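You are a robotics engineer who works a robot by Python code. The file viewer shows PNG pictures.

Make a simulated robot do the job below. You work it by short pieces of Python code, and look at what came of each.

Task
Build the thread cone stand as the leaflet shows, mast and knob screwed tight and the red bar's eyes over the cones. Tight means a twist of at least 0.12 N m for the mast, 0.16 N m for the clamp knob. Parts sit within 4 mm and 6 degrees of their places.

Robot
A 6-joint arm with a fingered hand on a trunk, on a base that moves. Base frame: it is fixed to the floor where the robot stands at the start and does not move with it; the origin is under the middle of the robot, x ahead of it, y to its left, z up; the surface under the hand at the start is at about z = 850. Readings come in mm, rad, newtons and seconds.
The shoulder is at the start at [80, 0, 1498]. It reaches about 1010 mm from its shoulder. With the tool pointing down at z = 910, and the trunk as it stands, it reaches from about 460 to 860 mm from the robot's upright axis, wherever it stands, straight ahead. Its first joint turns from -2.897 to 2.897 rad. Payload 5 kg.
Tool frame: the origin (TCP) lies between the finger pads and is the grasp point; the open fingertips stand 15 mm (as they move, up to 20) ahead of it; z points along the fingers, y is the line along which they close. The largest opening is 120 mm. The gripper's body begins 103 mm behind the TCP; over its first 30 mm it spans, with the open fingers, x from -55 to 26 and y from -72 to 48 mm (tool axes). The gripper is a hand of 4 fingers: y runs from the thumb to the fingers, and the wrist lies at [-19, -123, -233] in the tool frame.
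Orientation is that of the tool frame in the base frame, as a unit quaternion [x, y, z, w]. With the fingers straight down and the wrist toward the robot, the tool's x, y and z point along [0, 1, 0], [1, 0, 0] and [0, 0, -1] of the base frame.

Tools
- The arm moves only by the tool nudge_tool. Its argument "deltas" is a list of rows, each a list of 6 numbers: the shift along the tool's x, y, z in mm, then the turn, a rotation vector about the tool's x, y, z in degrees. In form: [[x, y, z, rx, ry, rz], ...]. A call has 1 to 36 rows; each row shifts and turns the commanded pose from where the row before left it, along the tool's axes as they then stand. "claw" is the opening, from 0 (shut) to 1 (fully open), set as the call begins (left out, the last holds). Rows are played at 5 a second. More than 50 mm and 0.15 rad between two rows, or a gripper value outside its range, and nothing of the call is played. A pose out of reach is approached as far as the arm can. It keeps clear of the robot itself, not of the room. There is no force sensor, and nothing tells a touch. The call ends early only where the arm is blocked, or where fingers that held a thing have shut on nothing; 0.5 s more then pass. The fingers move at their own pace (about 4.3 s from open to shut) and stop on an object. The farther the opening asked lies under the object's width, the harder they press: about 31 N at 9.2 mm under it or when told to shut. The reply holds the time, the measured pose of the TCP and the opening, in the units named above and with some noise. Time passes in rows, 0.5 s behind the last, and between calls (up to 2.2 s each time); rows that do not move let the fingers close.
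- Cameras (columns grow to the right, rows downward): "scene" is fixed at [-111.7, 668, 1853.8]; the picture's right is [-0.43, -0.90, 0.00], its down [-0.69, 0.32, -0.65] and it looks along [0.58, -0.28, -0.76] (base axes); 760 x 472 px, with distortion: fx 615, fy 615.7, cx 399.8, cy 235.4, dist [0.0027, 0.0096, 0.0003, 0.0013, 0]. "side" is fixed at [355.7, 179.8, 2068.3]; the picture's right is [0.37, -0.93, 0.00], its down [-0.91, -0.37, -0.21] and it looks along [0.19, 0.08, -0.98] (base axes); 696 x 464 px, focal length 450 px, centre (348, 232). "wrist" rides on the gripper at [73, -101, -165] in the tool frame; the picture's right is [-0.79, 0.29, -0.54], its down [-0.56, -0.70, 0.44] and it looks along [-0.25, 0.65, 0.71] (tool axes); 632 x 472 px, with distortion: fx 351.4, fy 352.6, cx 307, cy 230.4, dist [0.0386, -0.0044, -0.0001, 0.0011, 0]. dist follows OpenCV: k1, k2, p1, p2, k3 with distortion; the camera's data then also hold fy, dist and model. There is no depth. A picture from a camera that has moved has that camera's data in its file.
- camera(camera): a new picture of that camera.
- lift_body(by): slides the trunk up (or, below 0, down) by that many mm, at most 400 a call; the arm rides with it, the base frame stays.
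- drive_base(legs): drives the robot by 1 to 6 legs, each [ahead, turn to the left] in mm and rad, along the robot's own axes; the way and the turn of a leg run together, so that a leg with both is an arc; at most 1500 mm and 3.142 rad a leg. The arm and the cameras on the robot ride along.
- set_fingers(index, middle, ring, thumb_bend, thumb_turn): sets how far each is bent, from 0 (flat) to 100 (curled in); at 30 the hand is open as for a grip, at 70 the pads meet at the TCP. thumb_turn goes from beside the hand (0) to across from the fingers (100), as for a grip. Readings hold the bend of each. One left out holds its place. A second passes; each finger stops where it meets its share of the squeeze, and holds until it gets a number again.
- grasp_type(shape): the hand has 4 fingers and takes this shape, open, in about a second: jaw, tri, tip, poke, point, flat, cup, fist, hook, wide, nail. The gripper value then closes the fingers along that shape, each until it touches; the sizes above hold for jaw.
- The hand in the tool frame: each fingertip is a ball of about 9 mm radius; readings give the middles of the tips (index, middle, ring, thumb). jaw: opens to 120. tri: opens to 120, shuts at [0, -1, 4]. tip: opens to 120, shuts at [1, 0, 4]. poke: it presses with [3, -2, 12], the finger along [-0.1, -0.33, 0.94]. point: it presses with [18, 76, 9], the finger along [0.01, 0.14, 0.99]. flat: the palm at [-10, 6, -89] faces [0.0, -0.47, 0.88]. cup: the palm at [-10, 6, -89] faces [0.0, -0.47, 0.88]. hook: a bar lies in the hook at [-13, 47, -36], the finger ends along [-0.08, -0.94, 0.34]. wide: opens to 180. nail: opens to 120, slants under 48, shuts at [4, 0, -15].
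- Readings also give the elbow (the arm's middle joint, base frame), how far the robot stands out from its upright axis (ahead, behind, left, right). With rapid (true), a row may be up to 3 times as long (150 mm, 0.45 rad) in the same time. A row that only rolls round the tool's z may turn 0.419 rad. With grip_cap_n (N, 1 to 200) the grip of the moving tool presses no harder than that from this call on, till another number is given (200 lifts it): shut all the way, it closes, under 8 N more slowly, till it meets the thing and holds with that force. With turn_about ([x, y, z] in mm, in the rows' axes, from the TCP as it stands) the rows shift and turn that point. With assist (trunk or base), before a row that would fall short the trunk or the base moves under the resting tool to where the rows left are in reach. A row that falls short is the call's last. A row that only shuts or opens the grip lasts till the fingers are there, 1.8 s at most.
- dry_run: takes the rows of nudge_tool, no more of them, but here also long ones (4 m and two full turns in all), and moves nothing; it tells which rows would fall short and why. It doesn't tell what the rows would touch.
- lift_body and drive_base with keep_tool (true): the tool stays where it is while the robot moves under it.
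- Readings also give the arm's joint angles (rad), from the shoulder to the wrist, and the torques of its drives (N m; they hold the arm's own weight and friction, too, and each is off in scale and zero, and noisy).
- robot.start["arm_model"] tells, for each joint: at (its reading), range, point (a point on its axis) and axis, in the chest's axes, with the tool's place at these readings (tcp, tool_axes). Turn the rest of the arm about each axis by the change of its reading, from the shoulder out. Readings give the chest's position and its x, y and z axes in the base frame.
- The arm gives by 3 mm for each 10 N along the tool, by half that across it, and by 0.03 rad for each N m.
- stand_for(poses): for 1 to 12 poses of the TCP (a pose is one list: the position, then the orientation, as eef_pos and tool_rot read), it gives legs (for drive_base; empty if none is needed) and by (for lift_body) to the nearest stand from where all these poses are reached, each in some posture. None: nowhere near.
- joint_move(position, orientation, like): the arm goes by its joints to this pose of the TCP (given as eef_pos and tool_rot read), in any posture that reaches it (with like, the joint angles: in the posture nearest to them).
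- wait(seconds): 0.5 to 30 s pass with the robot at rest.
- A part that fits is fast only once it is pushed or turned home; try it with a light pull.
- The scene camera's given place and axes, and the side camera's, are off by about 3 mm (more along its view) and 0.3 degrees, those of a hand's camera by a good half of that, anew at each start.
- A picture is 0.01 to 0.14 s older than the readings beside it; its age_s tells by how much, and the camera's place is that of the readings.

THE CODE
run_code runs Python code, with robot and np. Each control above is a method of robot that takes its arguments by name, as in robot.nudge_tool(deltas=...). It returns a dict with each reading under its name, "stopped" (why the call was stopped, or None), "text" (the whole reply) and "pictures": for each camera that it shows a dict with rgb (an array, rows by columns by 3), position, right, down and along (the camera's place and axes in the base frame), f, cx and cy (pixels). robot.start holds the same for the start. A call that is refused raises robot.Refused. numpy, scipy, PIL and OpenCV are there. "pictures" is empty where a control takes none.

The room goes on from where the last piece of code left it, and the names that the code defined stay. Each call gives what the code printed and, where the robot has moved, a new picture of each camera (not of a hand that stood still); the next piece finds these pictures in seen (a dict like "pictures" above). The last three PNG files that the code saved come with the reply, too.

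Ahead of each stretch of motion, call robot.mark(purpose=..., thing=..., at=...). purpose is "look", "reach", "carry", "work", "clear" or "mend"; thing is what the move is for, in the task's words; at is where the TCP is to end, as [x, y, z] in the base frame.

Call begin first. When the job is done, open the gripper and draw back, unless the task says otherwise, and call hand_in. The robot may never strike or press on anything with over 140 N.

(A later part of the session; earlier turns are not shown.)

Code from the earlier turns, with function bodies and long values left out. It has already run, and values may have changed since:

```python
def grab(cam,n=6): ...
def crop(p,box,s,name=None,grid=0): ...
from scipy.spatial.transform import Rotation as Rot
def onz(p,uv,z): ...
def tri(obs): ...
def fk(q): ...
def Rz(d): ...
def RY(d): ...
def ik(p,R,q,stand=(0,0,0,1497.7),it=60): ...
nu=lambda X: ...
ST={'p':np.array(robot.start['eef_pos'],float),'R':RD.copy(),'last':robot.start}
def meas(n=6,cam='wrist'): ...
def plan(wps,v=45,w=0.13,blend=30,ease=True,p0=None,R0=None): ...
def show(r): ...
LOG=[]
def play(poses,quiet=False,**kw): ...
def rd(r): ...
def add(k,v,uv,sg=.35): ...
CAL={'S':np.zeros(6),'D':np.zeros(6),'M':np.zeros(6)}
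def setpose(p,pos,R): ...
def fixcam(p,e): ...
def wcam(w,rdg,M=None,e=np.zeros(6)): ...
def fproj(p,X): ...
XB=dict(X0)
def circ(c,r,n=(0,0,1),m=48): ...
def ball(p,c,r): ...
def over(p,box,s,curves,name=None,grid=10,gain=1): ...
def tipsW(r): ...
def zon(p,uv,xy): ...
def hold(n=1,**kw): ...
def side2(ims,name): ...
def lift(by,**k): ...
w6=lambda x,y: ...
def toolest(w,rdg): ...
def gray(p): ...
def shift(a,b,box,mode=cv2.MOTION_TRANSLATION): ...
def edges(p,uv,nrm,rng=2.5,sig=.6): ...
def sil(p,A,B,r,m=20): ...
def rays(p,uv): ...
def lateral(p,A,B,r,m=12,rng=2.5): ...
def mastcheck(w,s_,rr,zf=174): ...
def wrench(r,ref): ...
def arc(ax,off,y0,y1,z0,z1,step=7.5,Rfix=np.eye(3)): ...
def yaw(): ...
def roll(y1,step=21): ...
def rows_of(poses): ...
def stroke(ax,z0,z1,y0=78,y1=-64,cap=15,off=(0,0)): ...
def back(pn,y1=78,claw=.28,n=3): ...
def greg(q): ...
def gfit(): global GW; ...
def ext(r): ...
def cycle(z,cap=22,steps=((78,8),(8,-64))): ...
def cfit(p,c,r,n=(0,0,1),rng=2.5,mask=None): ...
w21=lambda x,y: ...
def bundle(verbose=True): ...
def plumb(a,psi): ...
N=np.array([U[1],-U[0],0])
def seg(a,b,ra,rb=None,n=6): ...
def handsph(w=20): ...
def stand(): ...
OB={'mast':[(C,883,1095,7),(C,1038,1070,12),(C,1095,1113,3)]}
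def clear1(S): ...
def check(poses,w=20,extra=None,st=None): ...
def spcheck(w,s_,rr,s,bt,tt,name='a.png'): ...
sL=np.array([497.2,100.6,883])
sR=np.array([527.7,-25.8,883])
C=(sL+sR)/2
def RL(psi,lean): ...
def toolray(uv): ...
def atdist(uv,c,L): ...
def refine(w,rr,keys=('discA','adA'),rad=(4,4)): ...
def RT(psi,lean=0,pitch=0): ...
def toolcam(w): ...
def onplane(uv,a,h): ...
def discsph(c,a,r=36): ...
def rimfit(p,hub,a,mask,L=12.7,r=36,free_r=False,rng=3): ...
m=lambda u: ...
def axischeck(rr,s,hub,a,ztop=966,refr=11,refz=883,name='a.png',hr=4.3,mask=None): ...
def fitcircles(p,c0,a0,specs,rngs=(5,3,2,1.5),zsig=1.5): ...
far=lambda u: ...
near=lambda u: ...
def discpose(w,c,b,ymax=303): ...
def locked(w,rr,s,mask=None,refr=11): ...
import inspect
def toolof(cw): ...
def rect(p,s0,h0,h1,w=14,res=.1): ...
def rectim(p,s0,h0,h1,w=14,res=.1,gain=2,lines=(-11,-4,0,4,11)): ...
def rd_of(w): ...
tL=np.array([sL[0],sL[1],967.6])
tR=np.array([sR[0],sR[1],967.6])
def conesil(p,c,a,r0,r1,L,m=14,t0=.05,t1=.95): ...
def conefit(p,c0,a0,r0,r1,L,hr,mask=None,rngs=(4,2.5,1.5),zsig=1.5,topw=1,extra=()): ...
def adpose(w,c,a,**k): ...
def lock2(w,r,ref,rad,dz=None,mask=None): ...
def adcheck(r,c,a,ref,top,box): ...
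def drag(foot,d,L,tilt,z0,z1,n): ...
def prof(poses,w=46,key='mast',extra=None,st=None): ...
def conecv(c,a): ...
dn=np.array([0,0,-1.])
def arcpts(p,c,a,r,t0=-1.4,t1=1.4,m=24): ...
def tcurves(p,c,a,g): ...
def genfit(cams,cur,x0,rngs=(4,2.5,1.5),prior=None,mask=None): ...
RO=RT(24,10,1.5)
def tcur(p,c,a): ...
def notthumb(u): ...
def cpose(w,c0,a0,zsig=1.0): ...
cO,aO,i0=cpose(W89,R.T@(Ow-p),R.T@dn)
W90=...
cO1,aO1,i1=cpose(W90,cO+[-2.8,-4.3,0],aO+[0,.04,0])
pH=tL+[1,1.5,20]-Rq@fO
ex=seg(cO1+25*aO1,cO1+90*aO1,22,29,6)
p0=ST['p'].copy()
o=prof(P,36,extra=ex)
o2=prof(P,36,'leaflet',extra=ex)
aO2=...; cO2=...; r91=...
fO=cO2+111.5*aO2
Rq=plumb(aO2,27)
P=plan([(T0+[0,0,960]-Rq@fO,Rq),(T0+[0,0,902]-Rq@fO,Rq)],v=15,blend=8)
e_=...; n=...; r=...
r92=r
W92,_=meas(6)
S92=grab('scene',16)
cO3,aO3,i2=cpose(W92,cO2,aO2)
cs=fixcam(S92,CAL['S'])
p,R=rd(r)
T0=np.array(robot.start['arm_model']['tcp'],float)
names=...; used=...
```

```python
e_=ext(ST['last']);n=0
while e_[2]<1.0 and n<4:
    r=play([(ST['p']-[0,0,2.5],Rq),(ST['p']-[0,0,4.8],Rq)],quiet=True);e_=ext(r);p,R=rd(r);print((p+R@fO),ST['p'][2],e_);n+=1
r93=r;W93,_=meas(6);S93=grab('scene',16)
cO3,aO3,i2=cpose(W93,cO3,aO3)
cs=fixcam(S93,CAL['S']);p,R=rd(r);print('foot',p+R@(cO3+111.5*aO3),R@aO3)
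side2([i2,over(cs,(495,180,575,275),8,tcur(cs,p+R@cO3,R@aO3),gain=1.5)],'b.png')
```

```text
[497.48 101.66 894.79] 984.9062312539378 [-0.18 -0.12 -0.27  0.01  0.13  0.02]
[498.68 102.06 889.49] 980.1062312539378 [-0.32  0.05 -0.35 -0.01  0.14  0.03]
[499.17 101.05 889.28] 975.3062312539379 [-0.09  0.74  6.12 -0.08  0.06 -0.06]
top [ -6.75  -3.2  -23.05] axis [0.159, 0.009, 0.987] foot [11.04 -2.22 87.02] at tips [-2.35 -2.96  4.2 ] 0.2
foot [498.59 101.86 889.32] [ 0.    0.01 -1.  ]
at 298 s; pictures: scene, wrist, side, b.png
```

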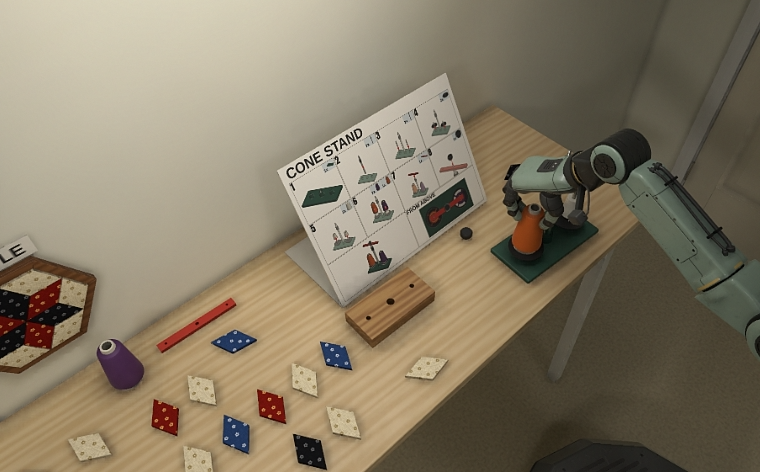

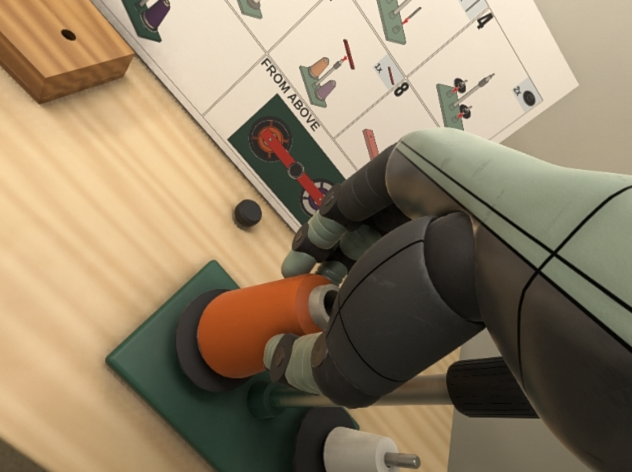

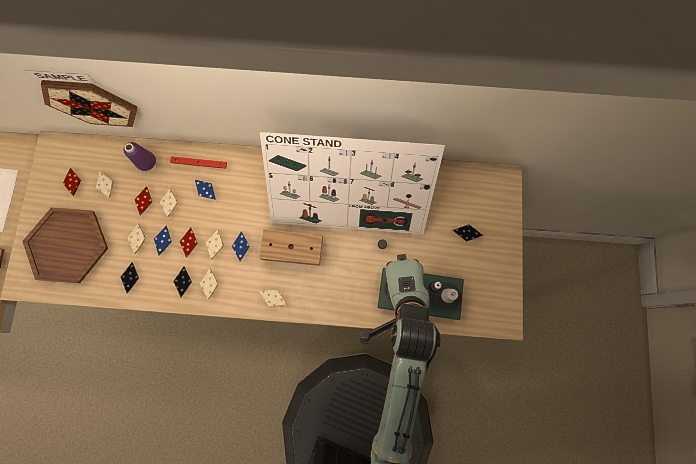

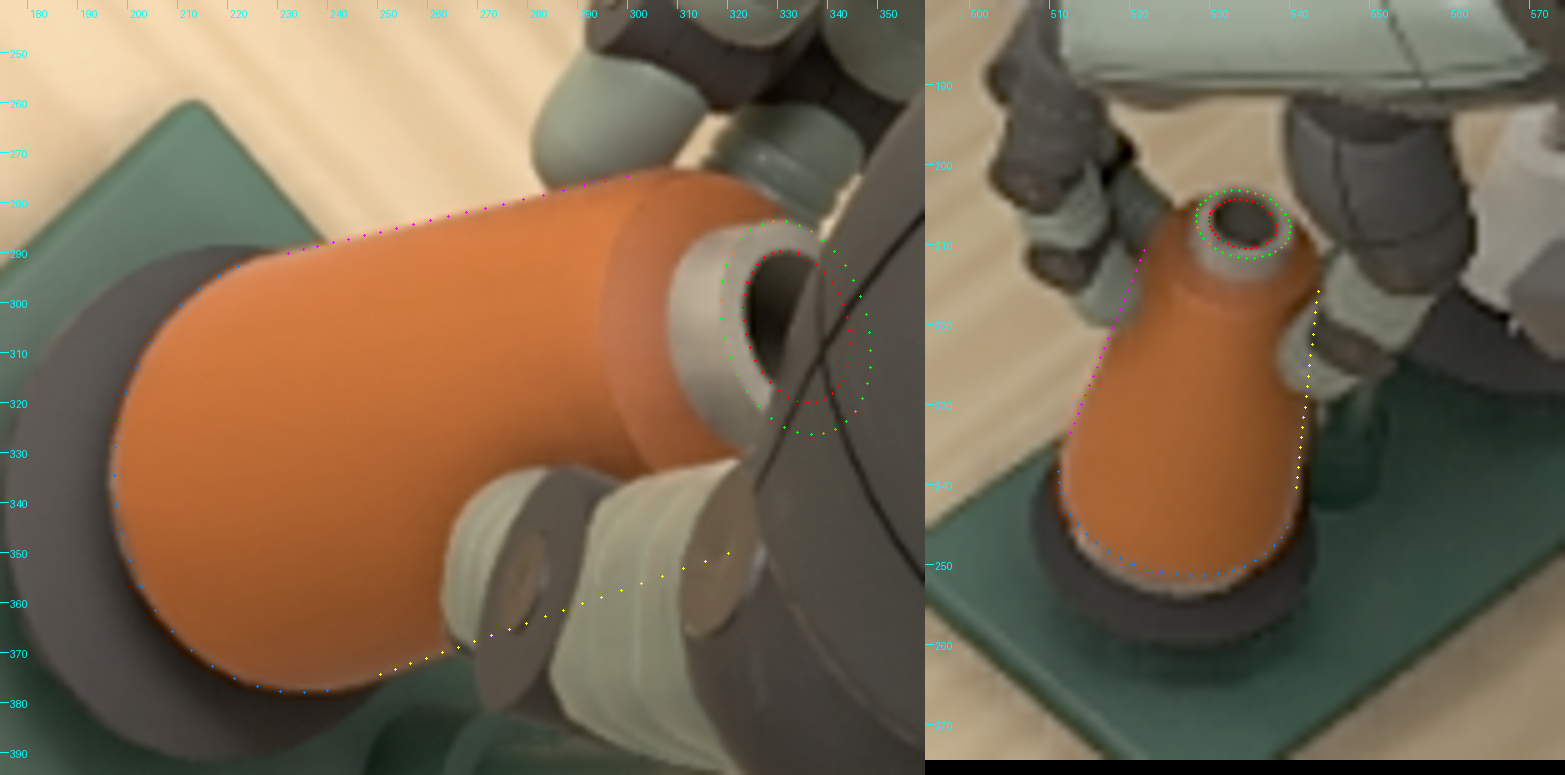

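```python
cw=lock2(W93,r93,sL+[0,0,4],36.3,mask=lambda u:u[:,0]<215);p,R=toolof(cw);print('foot-axis',p+R@(cO3+111.5*aO3)-sL,'top',p+R@cO3-sL)
Pu=XB['purple'];Bc=XB['barc'];Kn=XB['knob']
def reach(p,R,st):
    best=None
    az=np.arctan2(p[1]-st[1],p[0]-st[0])-np.radians(st[2])
    q=np.array([-az,.3,0,1.5,0,-1.2,0]);q,e,_=ik(p,R,q,st,200);return q,e
for hd,L in((85,190),(90,230),(95,270),(98,320)):
    bx,by=L*np.cos(np.radians(hd)),L*np.sin(np.radians(hd));print('---',hd,L,round(bx),round(by),'n',round(np.dot([bx,by,0],N)))
    for tz in (1380,1440,1500,1540):
        st=(bx,by,hd,tz);s=f'{tz} '
        for nm,p,R in(('pur',Pu-[0,0,19],RT(42,0,1.5)),('hiR',tR+[0,0,108],RT(25,0,1.5)),('loR',tR+[0,0,10],RT(25,0,1.5)),('bar',Bc+[0,0,6],RT(16,0,2.5)),('barM',np.array([C[0],C[1],1140]),RT(13.6,0,2.5)),('knob',Kn,RT(0,0,2))):
            q,e=reach(p,R,st);s+=f'{nm} '+('X' if e>1 else f'{q[3]:.2f}/{q[5]:.2f}')+' | '
        print(s)
    st=(bx,by,hd,1555);p=np.array([C[0],C[1],1118]);print([y for y in range(-150,120,10) if reach(p,RY(y),st)[1]<1])
```

```text
lock [-1.04 -0.14  0.  ] (np.float64(36.08719693043628), 0.150376742297246)
foot-axis [0.44 1.01 6.32] top [  0.1   -0.11 117.81]
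--- 85 190 17 189 n 73
1380 pur 0.74/-1.02 | hiR 1.73/-2.00 | loR 1.65/-1.82 | bar 0.93/-1.04 | barM X | knob 1.76/-1.33 | 
1440 pur 0.48/-0.80 | hiR 1.69/-1.89 | loR 1.56/-1.70 | bar 0.69/-0.85 | barM 2.02/-2.00 | knob 1.63/-1.16 | 
1500 pur X | hiR 1.62/-1.78 | loR 1.44/-1.57 | bar X | barM 1.98/-1.87 | knob 1.46/-0.99 | 
1540 pur X | hiR 1.56/-1.70 | loR 1.35/-1.48 | bar X | barM 1.93/-1.78 | knob 1.33/-0.87 | 
[-100, -90, -80, -70, -60, -50, -40, -30, -20, -10, 0, 10, 20, 30, 40, 50]
--- 90 230 0 230 n 70
1380 pur 0.86/-1.07 | hiR 1.55/-1.93 | loR 1.46/-1.77 | bar 0.99/-1.05 | barM X | knob 1.65/-1.30 | 
1440 pur 0.67/-0.89 | hiR 1.50/-1.84 | loR 1.37/-1.65 | bar 0.77/-0.86 | barM 1.87/-1.95 | knob 1.51/-1.14 | 
1500 pur X | hiR 1.43/-1.72 | loR 1.24/-1.52 | bar X | barM 1.82/-1.83 | knob 1.34/-0.97 | 
1540 pur X | hiR 1.36/-1.65 | loR 1.13/-1.43 | bar X | barM 1.78/-1.74 | knob 1.20/-0.85 | 
[-110, -100, -90, -80, -70, -60, -50, -40, -30, -20, -10, 0, 10, 20, 30, 40, 50, 60]
--- 95 270 -24 269 n 59
1380 pur 0.89/-1.09 | hiR 1.32/-1.85 | loR 1.23/-1.68 | bar 0.97/-1.02 | barM 1.70/-1.97 | knob 1.49/-1.26 | 
1440 pur 0.71/-0.91 | hiR 1.27/-1.75 | loR 1.12/-1.56 | bar 0.75/-0.83 | barM 1.68/-1.87 | knob 1.35/-1.10 | 
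1500 pur X | hiR 1.19/-1.64 | loR 0.97/-1.43 | bar X | barM 1.64/-1.76 | knob 1.16/-0.93 | 
1540 pur X | hiR 1.12/-1.56 | loR 0.83/-1.33 | bar X | barM 1.60/-1.68 | knob 1.01/-0.80 | 
[-120, -110, -100, -90, -80, -70, -60, -50, -40, -30, -20, -10, 0, 10, 20, 30, 40, 50, 60, 70, 80, 90]
--- 98 320 -45 317 n 54
1380 pur 0.96/-1.13 | hiR 1.03/-1.73 | loR 0.90/-1.57 | bar 0.99/-1.01 | barM 1.49/-1.88 | knob 1.32/-1.21 | 
1440 pur 0.80/-0.96 | hiR 0.97/-1.64 | loR 0.75/-1.43 | bar 0.77/-0.82 | barM 1.47/-1.79 | knob 1.16/-1.05 | 
1500 pur 0.49/-0.72 | hiR 0.86/-1.52 | loR 0.46/-1.25 | bar X | barM 1.42/-1.69 | knob 0.95/-0.87 | 
1540 pur X | hiR 0.75/-1.43 | loR X | bar X | barM 1.38/-1.61 | knob 0.74/-0.72 | 
[-150, -140, -130, -120, -110, -100, -90, -80, -70, -60, -50, -40, -30, -20, -10, 0, 10, 20, 30, 40, 50, 60]
at 298 s; pictures: none, as the robot has not moved
```

```python
def pq(p,R): return list(map(float,p))+Rot.from_matrix(R).as_quat().tolist()
poses=[(Pu-[0,0,19],RT(42,0,1.5)),(tR+[0,0,108],RT(25,0,1.5)),(tR+[0,0,10],RT(25,0,1.5)),(Bc+[0,0,6],RT(16,0,2.5)),(np.array([C[0],C[1],1140]),RT(13.6,0,2.5)),(Kn,RT(0,0,2))]
r_s=robot.stand_for(poses=[pq(*a) for a in poses]);print({k:v for k,v in r_s.items() if k!='pictures'})
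def asnow(p,R,st):
    Rb=Rz(st[2]);s0=stand();return Rb.T@(np.array(p)-[st[0],st[1],st[3]])+[s0[0],s0[1],s0[3]],Rb.T@R
def drylong(ps):
    rows=rows_of(ps);r=robot.dry_run(deltas=rows);print(r['text'][:500])
st=(-23,264,95,1445)
seq=[(np.array([500,650,1050.]),RT(30)),(np.array([570,250,1075.]),RT(0)),(np.array([600,0,1075.]),RT(15)),poses[1],poses[2],poses[1],poses[4]]
drylong([asnow(*a,st) for a in seq])
for tz in (1445,1500,1555):
    st=(-23,264,95,tz);p=np.array([C[0],C[1],1118]);print(tz,[y for y in range(-150,120,10) if reach(p,RY(y),st)[1]<1])
drylong([asnow(*a,st) for a in seq[:2]+[(p,RY(y)) for y in (0,40,75,0,-60,-110)]])
```

```text
{'stopped': None, 'text': 'legs: [[0.0, 1.374], [382.4, 0.0], [0.0, -1.374]]\nby: 0.0', 'legs': [[0.0, 1.374], [382.4, 0.0], [0.0, -1.374]], 'by': 0.0}
would fall short: row 3, 4, 5, 6, 7 (row 3: the arm would meet the robot's body; short by 83.0 mm and 0.07 rad; no clear posture reaches the last pose from here; it does with the base -200.0 mm ahead and 0.0 to the left; it does with the tool turned by [0.314, 0.419, -0.017] rad about the base axes; with assist the robot looks for a place from which the rows are in reach)
fingertips at the last pose, as now bent (base frame): [[-258.0, -538.0, 1225.0], [-279.0, -546.0, 1226.0], [-306.0, -516.0, 
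1445 [-90, -80, -70, -60, -50, -40, -30, -20, -10, 0, 10, 20, 30, 40]
1500 [-100, -90, -80, -70, -60, -50, -40, -30, -20, -10, 0, 10, 20, 30, 40, 50, 60]
1555 [-120, -110, -100, -90, -80, -70, -60, -50, -40, -30, -20, -10, 0, 10, 20, 30, 40, 50, 60, 70, 80, 90, 100]
would fall short: row 3, 4, 5, 6, 7 (row 3: the arm would meet the robot's body; short by 105.0 mm and 0.0 rad; another posture of the arm reaches the last pose; with assist the robot looks for a place from which the rows are in reach)
fingertips at the last pose, as now bent (base frame): [[-295.0, -520.0, 1092.0], [-290.0, -498.0, 1093.0], [-253.0, -491.0, 1174.0], [-245.0, -531.0, 1094.0]]
at 298 s; pictures: scene, wrist, side
```

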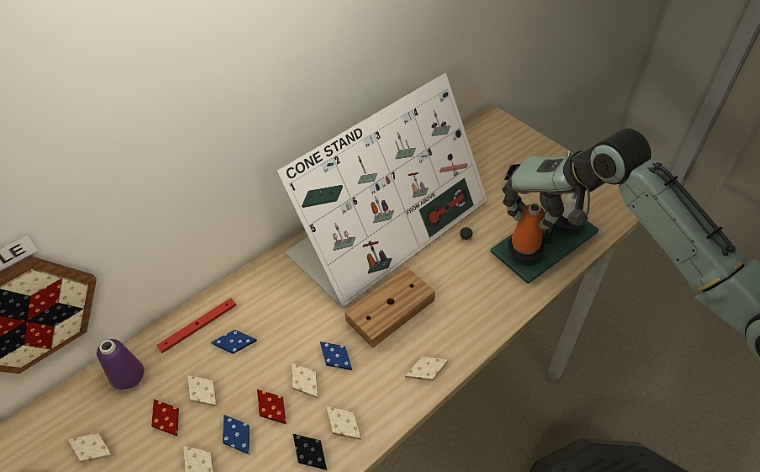

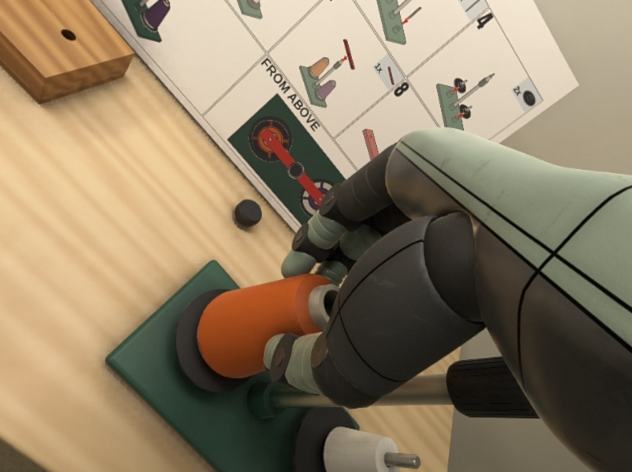

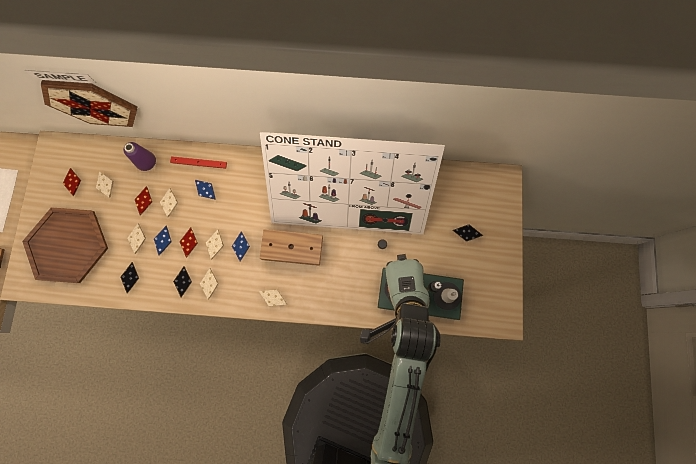

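```python
def legsim(legs,s=(0.9,-1.1,0)):
    x,y,h=s;out=[]
    for L,t in legs:
        for i in range(20):
            h+=t/40;x+=L/20*np.cos(h);y+=L/20*np.sin(h);h+=t/40;out.append((x,y,h))
    return np.array(out)
legs=[[0,np.radians(99)],[265,0],[60,np.radians(-64)]]
tr=legsim(legs);print(tr[-1],np.dot([*tr[-1][:2],0],N))
st=(tr[-1][0],tr[-1][1],np.degrees(tr[-1][2]),1538)
for nm,p,R in(('pur',Pu-[0,0,19],RT(42,0,1.5)),('hiR',tR+[0,0,108],RT(25,0,1.5)),('loR',tR+[0,0,10],RT(25,0,1.5)),('loR15',tR+[0,0,10],RT(15,0,1.5)),('bar',Bc+[0,0,6],RT(16,0,2.5)),('barM',np.array([C[0],C[1],1140]),RT(13.6,0,2.5)),('knob',Kn,RT(0,0,2))):
    print(nm,reach(p,R,st))
p=np.array([C[0],C[1],1115]);print([y for y in range(-150,120,10) if reach(p,RY(y),st)[1]<1])
seq=[(np.array([500,650,1050.]),RT(35)),poses[0],(np.array([500,650,1050.]),RT(30)),(np.array([570,250,1075.]),RT(5)),(np.array([600,0,1075.]),RT(15)),poses[1],poses[2],poses[1],poses[3],poses[4]]
drylong([asnow(*a,st) for a in seq])
drylong([asnow(*a,st) for a in [(p,RY(y)) for y in (0,40,55,70,0,-60,-80,-100)]])
sp=OB.pop('spindles');ar=OB.pop('adR')
OB['coneL']=[(sL,888,937,30),(sL,937,962,26),(sL,962,989,22),(sL,989,1000,11)]
qs=ST['last']['joint angles']
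for psi in (-10,0,10,20,30):
    R=RT(psi,0,1.5);ST['last']['joint angles']=reach(tR+[0,0,108],R,st)[0].tolist();print(psi,end=' ');check([(tR+[0,0,z],R) for z in (108,80,50,25,10)],w=60,st=st)
ST['last']['joint angles']=qs;OB['spindles']=sp;OB['adR']=ar
```

```text
[-18.31 313.05   0.61] 77.73757617669051
pur (array([-0.16,  0.65,  0.  ,  0.85, -0.04, -0.83,  0.06]), np.float64(0.0015050872737290468))
hiR (array([ 1.5 ,  0.59,  0.  ,  1.35,  0.66, -1.71, -1.15]), np.float64(0.0003628816036710341))
loR (array([ 1.5 ,  0.55,  0.  ,  1.12,  0.65, -1.5 , -1.32]), np.float64(0.016002981674727988))
loR15 (array([ 1.49,  0.49,  0.  ,  1.23,  0.61, -1.43, -1.14]), np.float64(0.00016964851021231456))
bar (array([-0.03,  0.55,  0.  ,  0.79, -0.35, -0.71,  0.56]), np.float64(0.014068578082612398))
barM (array([ 1.44,  0.45,  0.  ,  1.78,  0.61, -1.81, -0.79]), np.float64(0.0003429356826083071))
knob (array([ 1.05,  0.22,  0.  ,  1.31,  0.34, -0.92, -0.56]), np.float64(7.288908704917821e-05))
[-110, -100, -90, -80, -70, -60, -50, -40, -30, -20, -10, 0, 10, 20, 30, 40]
every row is in reach
fingertips at the last pose, as now bent (base frame): [[301.0, -531.0, 1133.0], [297.0, -553.0, 1134.0], [258.0, -562.0, 1213.0], [251.0, -523.0, 1132.0]]
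would fall short: row 3, 4, 5 (row 3: joint 5 at its end (1 is at the shoulder); short by 1.0 mm and 0.052 rad; another posture of the arm reaches the last pose; with assist the robot looks for a place from which the rows are in reach)
fingertips at the last pose, as now bent (base frame): [[270.0, -556.0, 1107.0], [252.0, -544.0, 1108.0], [257.0, -507.0, 1189.0], [298.0, -513.0, 1109.0]]
-10 n 5 ik 0.0 [ 1.44  0.36  0.    1.44  0.41 -1.26 -0.67] {'mast': (24.3, 4), 'discR': (69.6, 4), 'discL': (110.2, 4), 'adL': (98.3, 4), 'coneL': (84.6, 4), 'leaflet': (176.2, 4), 'wall': (323.9, 4)}
0 n 5 ik 0.0 [ 1.47  0.4   0.    1.37  0.51 -1.32 -0.87] {'mast': (27.7, 4), 'discR': (69.6, 4), 'discL': (115.0, 4), 'adL': (104.9, 4), 'coneL': (91.3, 4), 'leaflet': (172.9, 4), 'wall': (323.1, 0)}
10 n 5 ik 0.0 [ 1.48  0.46  0.    1.28  0.58 -1.39 -1.05] {'mast': (28.2, 4), 'discR': (69.6, 4), 'discL': (116.5, 4), 'adL': (106.5, 4), 'coneL': (93.0, 4), 'leaflet': (170.8, 4), 'wall': (324.0, 4)}
20 n 5 ik 0.0 [ 1.5   0.52  0.    1.17  0.63 -1.46 -1.23] {'mast': (26.6, 4), 'discR': (69.6, 4), 'discL': (111.5, 4), 'adL': (99.7, 4), 'coneL': (86.0, 4), 'leaflet': (170.1, 4), 'wall': (325.4, 4)}
30 n 5 ik 0.0 [ 1.5   0.59  0.    1.05  0.66 -1.53 -1.4 ] {'mast': (22.4, 4), 'discR': (69.6, 4), 'discL': (106.7, 4), 'adL': (92.9, 4), 'coneL': (78.4, 4), 'leaflet': (170.7, 4), 'wall': (324.6, 0)}
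at 298 s; pictures: scene, wrist, side
```

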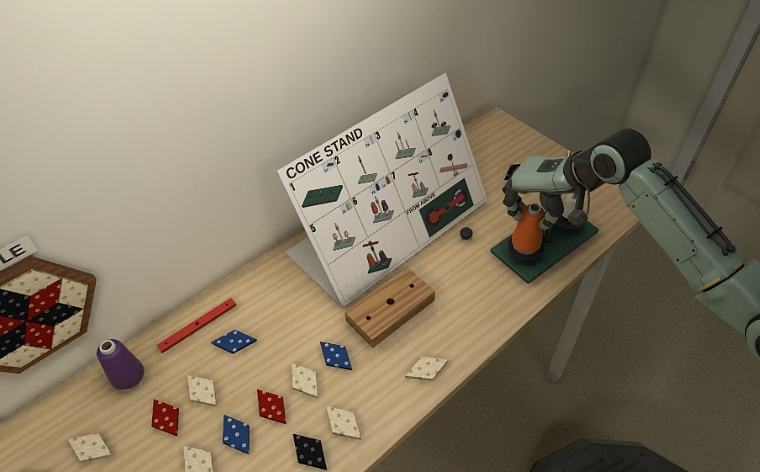

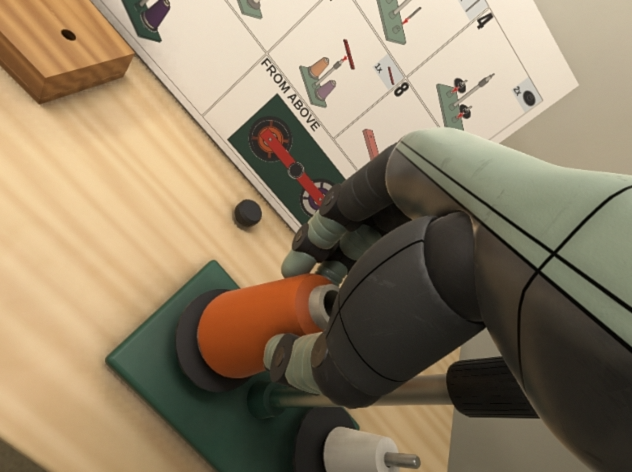

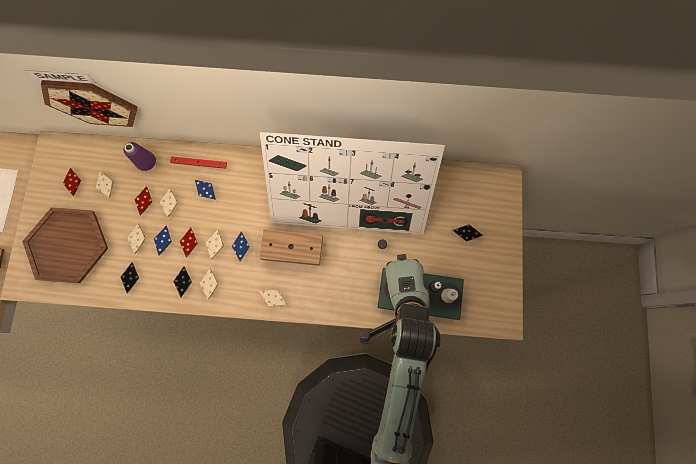

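```python
legs=[[0,float(np.radians(108))],[255,0],[50,float(np.radians(-76))]]
tr=legsim(legs);print(tr[-1]);st=(tr[-1][0],tr[-1][1],np.degrees(tr[-1][2]),1465)
ok=True
for nm,p,R in(('pur',Pu-[0,0,19],RT(42,0,1.5)),('hiR',tR+[0,0,108],RT(10,0,1.5)),('loR',tR+[0,0,10],RT(10,0,1.5)),('bar',Bc+[0,0,6],RT(16,0,2.5)),('barM',np.array([C[0],C[1],1140]),RT(13.6,0,2.5)),('knob',Kn,RT(0,0,2))):
    q,e=reach(p,R,st);print(nm,q,round(e,1));ok&=e<1
if ok:
    p0=ST['p'].copy();R0=ST['R'].copy();p1=p0+[-.2,-.5,3]
    robot.mark(purpose='clear',thing='orange thread cone',at=(p1+[0,8,75]).round().tolist())
    r=play([(p0+[0,-.2,1.5],R0),(p1,R0),(p1,R0)]+plan([(p1+[0,0,35],R0),(p1+[0,10,80],R0)],v=25,p0=p1,R0=R0),claw=.5);print(ext(r));r94=r
    W94,_=meas(6);S94=grab('scene',12)
    robot.mark(purpose='reach',thing='purple thread cone',at=(Pu-[0,0,19]).round().tolist())
    r=robot.drive_base(legs=legs);print(r['text'][:1500]);ST['last']=r
    ST['p'],ST['R']=rd(r);LOG.append((ST['p'].copy(),ST['R'].copy(),{k:v for k,v in r.items() if k!='pictures'}))
```

```text
[-62.02 285.04   0.56]
pur [-0.21  0.83  0.    0.73 -0.03 -0.88  0.04] 0.0
hiR [ 1.34  0.59  0.    1.58  0.54 -1.71 -0.75] 0.0
loR [ 1.34  0.5   0.    1.43  0.53 -1.5  -0.88] 0.0
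bar [-0.08  0.68  0.    0.78 -0.31 -0.82  0.5 ] 0.0
barM [ 1.29  0.57  0.    1.83  0.58 -1.9  -0.63] 0.0
knob [ 0.9   0.27  0.    1.44  0.24 -1.08 -0.39] 0.0
t 299.7 stop None pos [498.9, 113.7, 1055.6] err [-0.12 -2.66 -2.71] rerr [ 0.05 -0.37  0.43] w 60.2
  tips [[10.7, 38.4, 4.8], [-11.3, 39.3, 5.0], [-33.3, -8.6, -65.9], [-0.4, -40.8, 2.6]] bend [50.0, 50.0, 95.0, 50.0, 100.0]
  q [-0.232, -0.072, 0.0, 2.244, 0.028, -1.517, -0.29] tq [0.04, 10.68, 0.59, 9.92, 0.55, 1.38, 0.35] chest [0.7, 1.1, 1537.7] elbow [89.5, 1.8, 1126.5]
[-0.27 -0.34 -0.04  0.03 -0.07  0.07]
clock: 310.8
eef_pos: [300.2, 648.4, 1056.0]
tool_rot: [0.266, 0.961, -0.023, 0.073]
gripper_width: 60.2
shape: tri
bend: [50.0, 50.0, 95.0, 50.0, 100.0]
fingertips: [[10.7, 38.4, 4.8], [-11.3, 39.3, 5.0], [-33.3, -8.6, -65.9], [-0.4, -40.8, 2.6]]
joint angles: [-0.234, -0.072, 0.0, 2.244, 0.023, -1.517, -0.281]
joint torques: [-0.29, 10.22, 0.57, 9.96, 0.42, 1.41, 0.28]
elbow: [12.9, 336.6, 1127.1]
trunk travel left (down, up): [-817.0, 23.0]
robot x, y, heading: [-60.5, 292.8, 0.559]
stands out: [579.0, 296.0, 338.0, 338.0]
chest position: [-61.9, 287.4, 1537.5]
chest axes: [[0.8463, 0.5328, -0.0005], [-0.5328, 0.8463, 0.0001], [0.0005, 0.0002, 1.0]]
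at 311 s; pictures: scene, wrist, side
```

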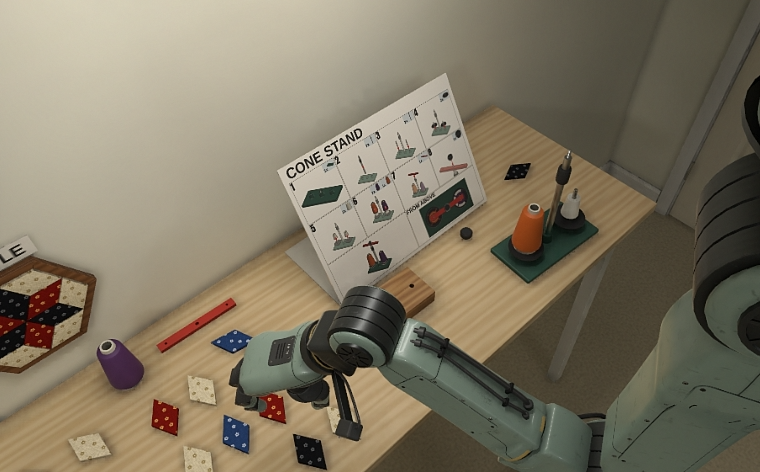

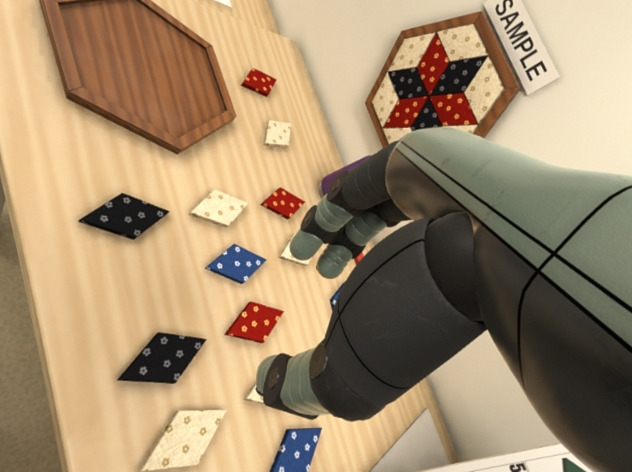

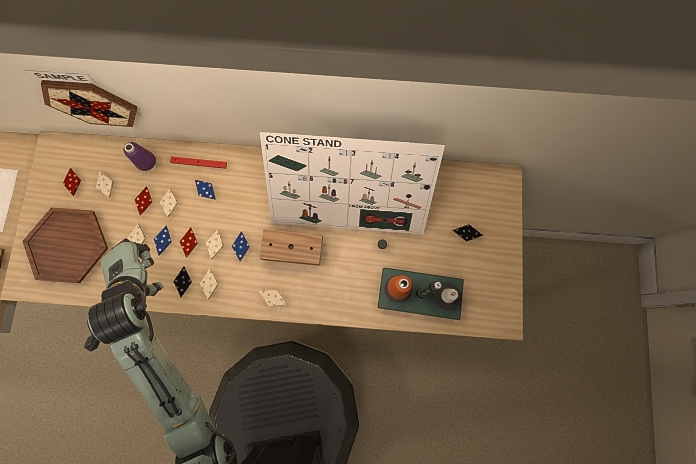

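```python
r95=ST['last'];Rb=np.array(r95['chest axes']).T;Rb=Rz(np.degrees(np.arctan2(Rb[1,0],Rb[0,0])))
pc,Rcmd,_=LOG[-2];ST['p']=np.array(r95['chest position'])+Rb@(pc-r94['chest position']);ST['R']=Rb@Rcmd;show(r95)
def stand():
    r=ST['last'];c=r['chest position'];a=r['chest axes'][0];return (c[0],c[1],float(np.degrees(np.arctan2(a[1],a[0]))),c[2])
S95=grab('scene',16);D95=grab('side',16);cs=fixcam(S95,CAL['S']);cd=fixcam(D95,CAL['D'])
for a,b in(((96,277),(138,105)),((86,331),(131,126)),((66,258),(100,84))):
    X,e=tri([(cs,a),(cd,b)]);print(nu(X),e)
print(nu(Pu),nu(Bc))
tp=tipsW(r95)
oc=np.array([sL[0],sL[1],1000.]);
side2([over(cs,(220,370,350,430),6,[ball(cs,t,9) for t in tp],gain=1.5),over(cd,(110,225,180,305),6,[ball(cd,t,9) for t in tp],gain=1.5)],'a.png')
side2([over(cs,(495,145,595,275),6,tcur(cs,oc,dn),gain=1.6),over(cd,(380,265,470,325),12,[circ(oc,7.87),circ(oc,11),circ(oc+96*dn,29.4),circ(sL+[0,0,4],36.3),circ(sR+[0,0,4],36.3),circ(tR,3)],gain=1.5)],'b.png')
```

```text
t 310.8 stop None pos [300.2, 648.4, 1056.0] err [ 1.8  -2.03 -2.11] rerr [ 0.12 -0.29 -0.12] w 60.2
  tips [[10.7, 38.4, 4.8], [-11.3, 39.3, 5.0], [-33.3, -8.6, -65.9], [-0.4, -40.8, 2.6]] bend [50.0, 50.0, 95.0, 50.0, 100.0]
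  q [-0.234, -0.072, 0.0, 2.244, 0.023, -1.517, -0.281] tq [-0.29, 10.22, 0.57, 9.96, 0.42, 1.41, 0.28] chest [-61.9, 287.4, 1537.5] elbow [12.9, 336.6, 1127.1]
[ 894.89  629.34 1031.55] [3.6, 3.6]
[877.78 687.52 944.15] [0.9, 0.9]
[ 877.7   657.6  1133.73] [16.5, 16.5]
[811.2  674.42 963.19] [822.46 526.7  859.19]
at 311 s; pictures: a.png, b.png
```

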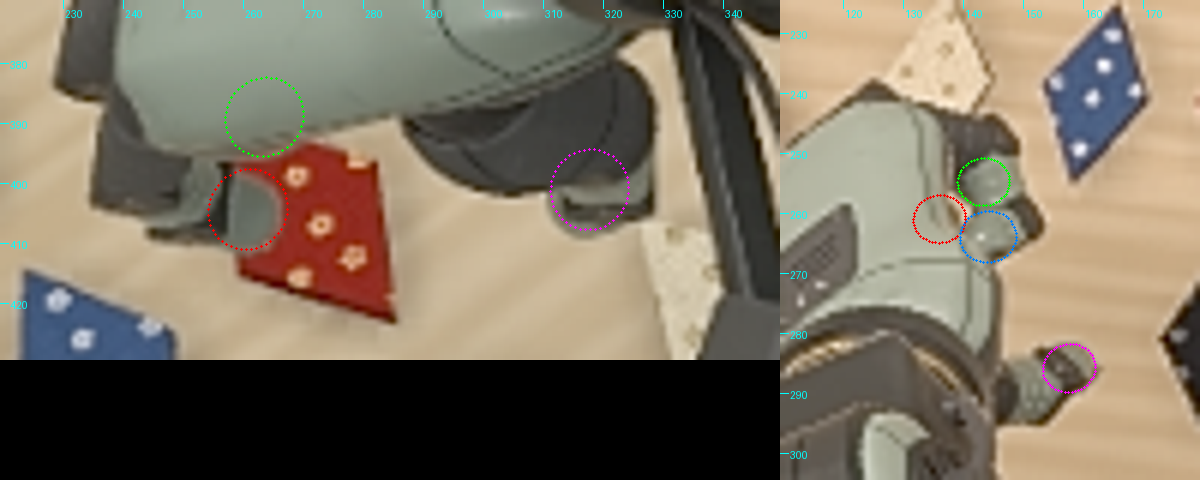

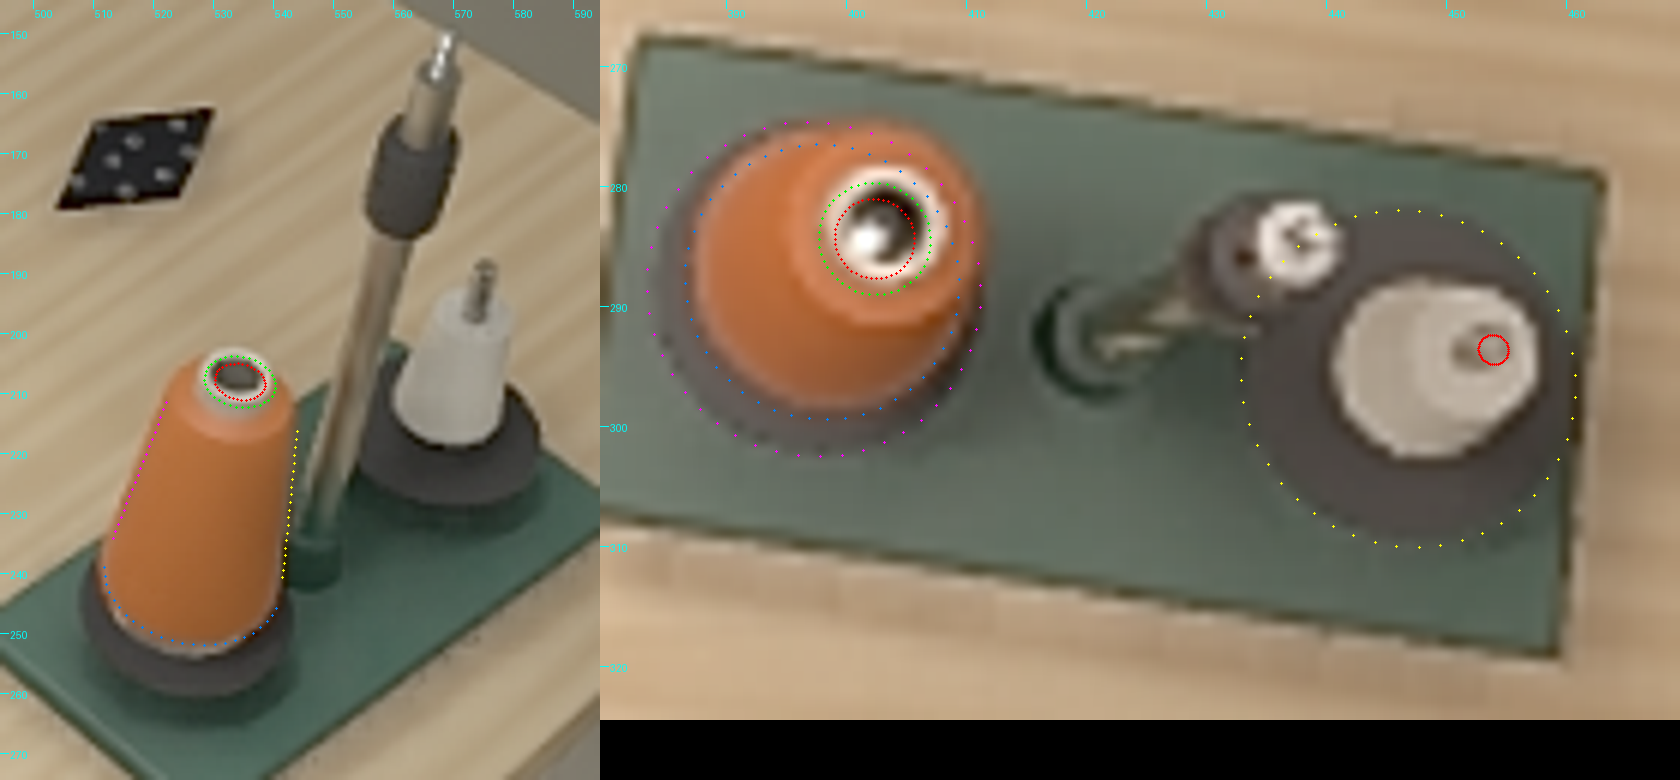

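```python
W95,_=meas(8);cw=wcam(W95,rd(r95))
side2([crop(W95,(355,0,565,200),4,grid=10),crop(S95,(0,230,150,400),4.7,grid=10)],'a.png')
crop(D95,(30,60,170,180),7,'b.png',grid=10)
```

```text
at 311 s; pictures: a.png, b.png
```

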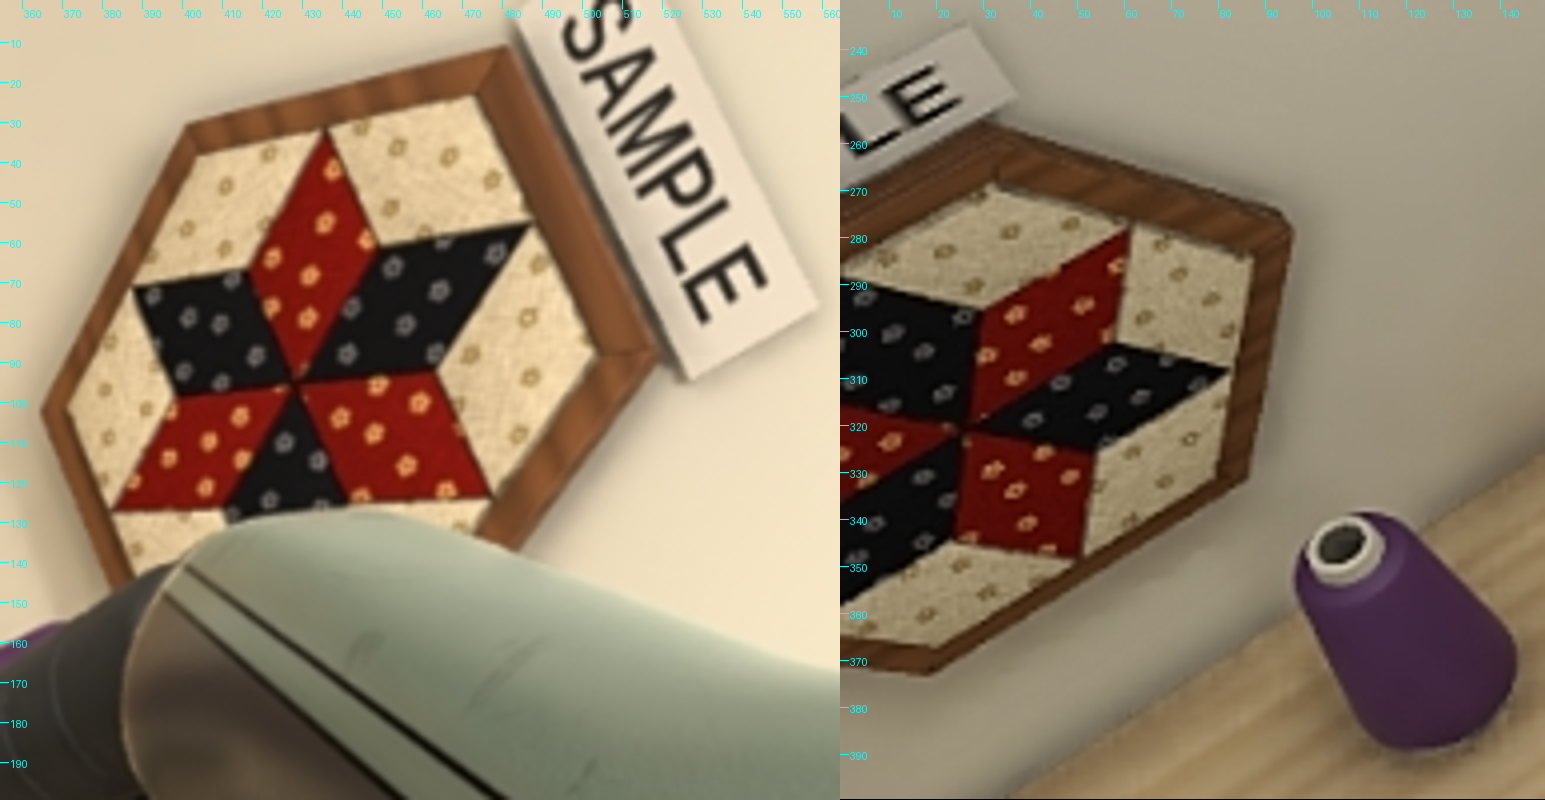

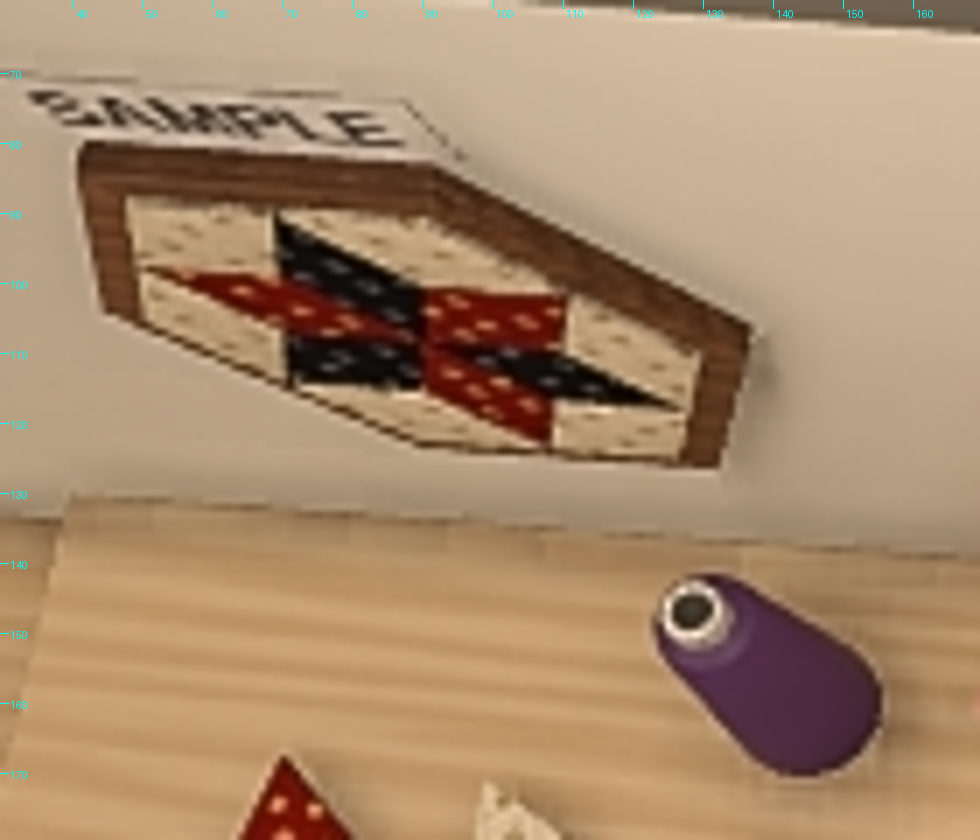

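```python
for nm,obs in (('centre',[(cw,(428.3,94.5)),(cs,(26,320.8)),(cd,(89.8,108.4))]),('redtip',[(cw,(477.8,123.8)),(cs,(61.6,277.6)),(cd,(110.6,101.4))]),('inner corner',[(cw,(504.5,88)),(cs,(32.5,268.3)),(cd,(90.7,90.3))]),('right vertex',[(cs,(96,278.5)),(cd,(136.5,108.5))]),('low right',[(cs,(86.5,331)),(cd,(132.3,126.2))]),('low left',[(cw,(364.6,102.4)),(cs,(18.7,373.2)),(cd,(89.6,123))]),('label',[(cw,(559.3,76)),(cs,(26.7,234)),(cd,(87.5,74))])):
    X,e=tri(obs);print(nm,nu(X),e)
print('table back edge',nu(onz(cd,(150,138),851.5)),nu(onz(cs,(140,331.5),851.5)))
x,e=genfit([cs,cd],lambda p,x:[c for i,c in enumerate(tcur(p,x,dn)) if i!=1],Pu,rngs=(1.5,1.2));print(x,nu(x),e);Pw=x
def handsph2(w):
    H=handsph(w);h=w/2+9
    return np.vstack([H]+[[x,34+h*.6,-38,12] for x in (17,-11)])
for w in (54,60):
  for psi in (18,30,42,60):
    print(w,psi,[(pt,round(float(((handsph2(w)[:,:3]@RT(psi,0,pt).T+Pw-[0,0,23]-RT(psi,0,pt)@[0,0,4.2])@N+handsph2(w)[:,3]).max()))) for pt in (1.5,6,10,14)])
```

```text
centre [ 875.59  745.78 1040.77] [0.8, 0.3, 0.7]
redtip [ 876.64  670.3  1083.72] [0.1, 0.5, 0.4]
inner corner [ 879.12  694.78 1127.4 ] [0.6, 0.5, 0.5]
right vertex [ 884.44  630.1  1036.9 ] [1.7, 1.7]
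low right [879.73 686.6  940.29] [0.2, 0.2]
low left [879.97 803.24 939.94] [0.3, 0.6, 0.5]
label [ 890.39  674.8  1179.6 ] [1.0, 0.5, 0.6]
table back edge [885.77 678.11 851.5 ] [884.82 614.24 851.5 ]
[568.29 889.55 961.94] [811.85 674.65 961.94] 0.19995906200804173
54 18 [(1.5, 878), (6, 875), (10, 871), (14, 868)]
54 30 [(1.5, 879), (6, 876), (10, 873), (14, 869)]
54 42 [(1.5, 878), (6, 875), (10, 872), (14, 868)]
54 60 [(1.5, 879), (6, 872), (10, 866), (14, 864)]
60 18 [(1.5, 880), (6, 877), (10, 873), (14, 869)]
60 30 [(1.5, 881), (6, 878), (10, 874), (14, 871)]
60 42 [(1.5, 880), (6, 876), (10, 873), (14, 870)]
60 60 [(1.5, 879), (6, 872), (10, 868), (14, 865)]
at 311 s; pictures: none, as the robot has not moved
```

```python
H=handsph2(55)
for ln in (0,3,5):
  for psi in (55,62,70,78):
    print(ln,psi,[(pt,round(float(((H[:,:3]@RT(psi,ln,pt).T+Pw-[0,0,25]-RT(psi,ln,pt)@[0,0,4.2])@N+H[:,3]).max()))) for pt in (5,8,11)],reach(Pw-[0,0,21],RT(psi,ln,8),(*stand()[:3],1467)))
sp=OB.pop('spindles');ar=OB.pop('adR');qs=ST['last']['joint angles'];st=(*stand()[:3],1467)
for ln in (3,5):
  for psi in (0,10,20):
    R=RT(psi,ln,8);ST['last']['joint angles']=reach(tR+[0,0,108],R,st)[0].tolist();print(ln,psi,end=' ');check([(tR+[0,0,z],R) for z in (108,80,50,25,8)],w=56,st=st)
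ST['last']['joint angles']=qs;OB['spindles']=sp;OB['adR']=ar
```

```text
0 55 [(5, 872), (8, 870), (11, 868)] (array([-0.15,  0.76,  0.  ,  0.8 ,  0.24, -0.8 , -0.35]), np.float64(0.007651246540491078))
0 62 [(5, 874), (8, 869), (11, 865)] (array([-0.12,  0.79,  0.  ,  0.73,  0.38, -0.82, -0.56]), np.float64(0.00028495803101268556))
0 70 [(5, 876), (8, 872), (11, 868)] (array([-0.1 ,  0.86,  0.  ,  0.6 ,  0.54, -0.83, -0.8 ]), np.float64(0.01381908279130218))
0 78 [(5, 877), (8, 874), (11, 870)] (array([-0.07,  1.02,  0.  ,  0.27,  0.72, -0.79, -1.12]), np.float64(0.02806154039965788))
3 55 [(5, 870), (8, 868), (11, 866)] (array([-0.17,  0.74,  0.  ,  0.83,  0.18, -0.8 , -0.33]), np.float64(0.0030497501234051745))
3 62 [(5, 869), (8, 865), (11, 863)] (array([-0.14,  0.77,  0.  ,  0.77,  0.32, -0.81, -0.54]), np.float64(0.019471142674837797))
3 70 [(5, 871), (8, 867), (11, 864)] (array([-0.11,  0.83,  0.  ,  0.67,  0.47, -0.83, -0.77]), np.float64(0.0033419629981907145))
3 78 [(5, 871), (8, 868), (11, 865)] (array([-0.09,  0.91,  0.  ,  0.49,  0.62, -0.84, -1.02]), np.float64(0.012060234289558791))
5 55 [(5, 869), (8, 867), (11, 865)] (array([-0.18,  0.74,  0.  ,  0.84,  0.13, -0.8 , -0.31]), np.float64(0.0022765616557712137))
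5 62 [(5, 866), (8, 864), (11, 862)] (array([-0.15,  0.76,  0.  ,  0.8 ,  0.28, -0.81, -0.52]), np.float64(0.009640970091457033))
5 70 [(5, 867), (8, 864), (11, 862)] (array([-0.12,  0.81,  0.  ,  0.71,  0.44, -0.83, -0.76]), np.float64(0.001435303097283349))
5 78 [(5, 867), (8, 864), (11, 862)] (array([-0.09,  0.88,  0.  ,  0.57,  0.58, -0.85, -1.  ]), np.float64(0.0022021029622536245))
3 0 n 5 ik 0.0 [ 1.34  0.38  0.    1.56  0.51 -1.33 -0.77] {'mast': (20.4, 4), 'discR': (63.0, 4), 'discL': (111.1, 4), 'adL': (103.7, 4), 'coneL': (90.9, 4), 'leaflet': (174.8, 4), 'wall': (328.3, 4)}
3 10 n 5 ik 0.0 [ 1.37  0.43  0.    1.48  0.61 -1.41 -0.95] {'mast': (20.9, 4), 'discR': (63.0, 4), 'discL': (115.8, 4), 'adL': (106.3, 4), 'coneL': (92.5, 4), 'leaflet': (172.9, 4), 'wall': (329.8, 0)}
3 20 n 5 ik 0.0 [ 1.39  0.49  0.    1.37  0.7  -1.49 -1.12] {'mast': (19.3, 4), 'discR': (63.0, 4), 'discL': (112.4, 4), 'adL': (99.8, 4), 'coneL': (84.6, 4), 'leaflet': (172.3, 4), 'wall': (331.7, 4)}
5 0 n 5 ik 0.0 [ 1.33  0.37  0.    1.58  0.48 -1.32 -0.77] {'mast': (16.8, 4), 'discR': (63.0, 4), 'discL': (111.3, 4), 'adL': (104.0, 4), 'coneL': (90.9, 4), 'leaflet': (174.6, 4), 'wall': (327.8, 4)}
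5 10 n 5 ik 0.0 [ 1.36  0.42  0.    1.5   0.6  -1.39 -0.96] {'mast': (17.2, 4), 'discR': (63.0, 4), 'discL': (116.0, 4), 'adL': (106.2, 4), 'coneL': (91.5, 4), 'leaflet': (172.7, 4), 'wall': (329.6, 0)}
5 20 n 5 ik 0.0 [ 1.39  0.48  0.    1.4   0.68 -1.47 -1.13] {'mast': (15.8, 4), 'discR': (63.0, 4), 'discL': (112.1, 4), 'adL': (99.7, 4), 'coneL': (83.4, 4), 'leaflet': (172.1, 4), 'wall': (331.8, 4)}
at 311 s; pictures: none, as the robot has not moved
```

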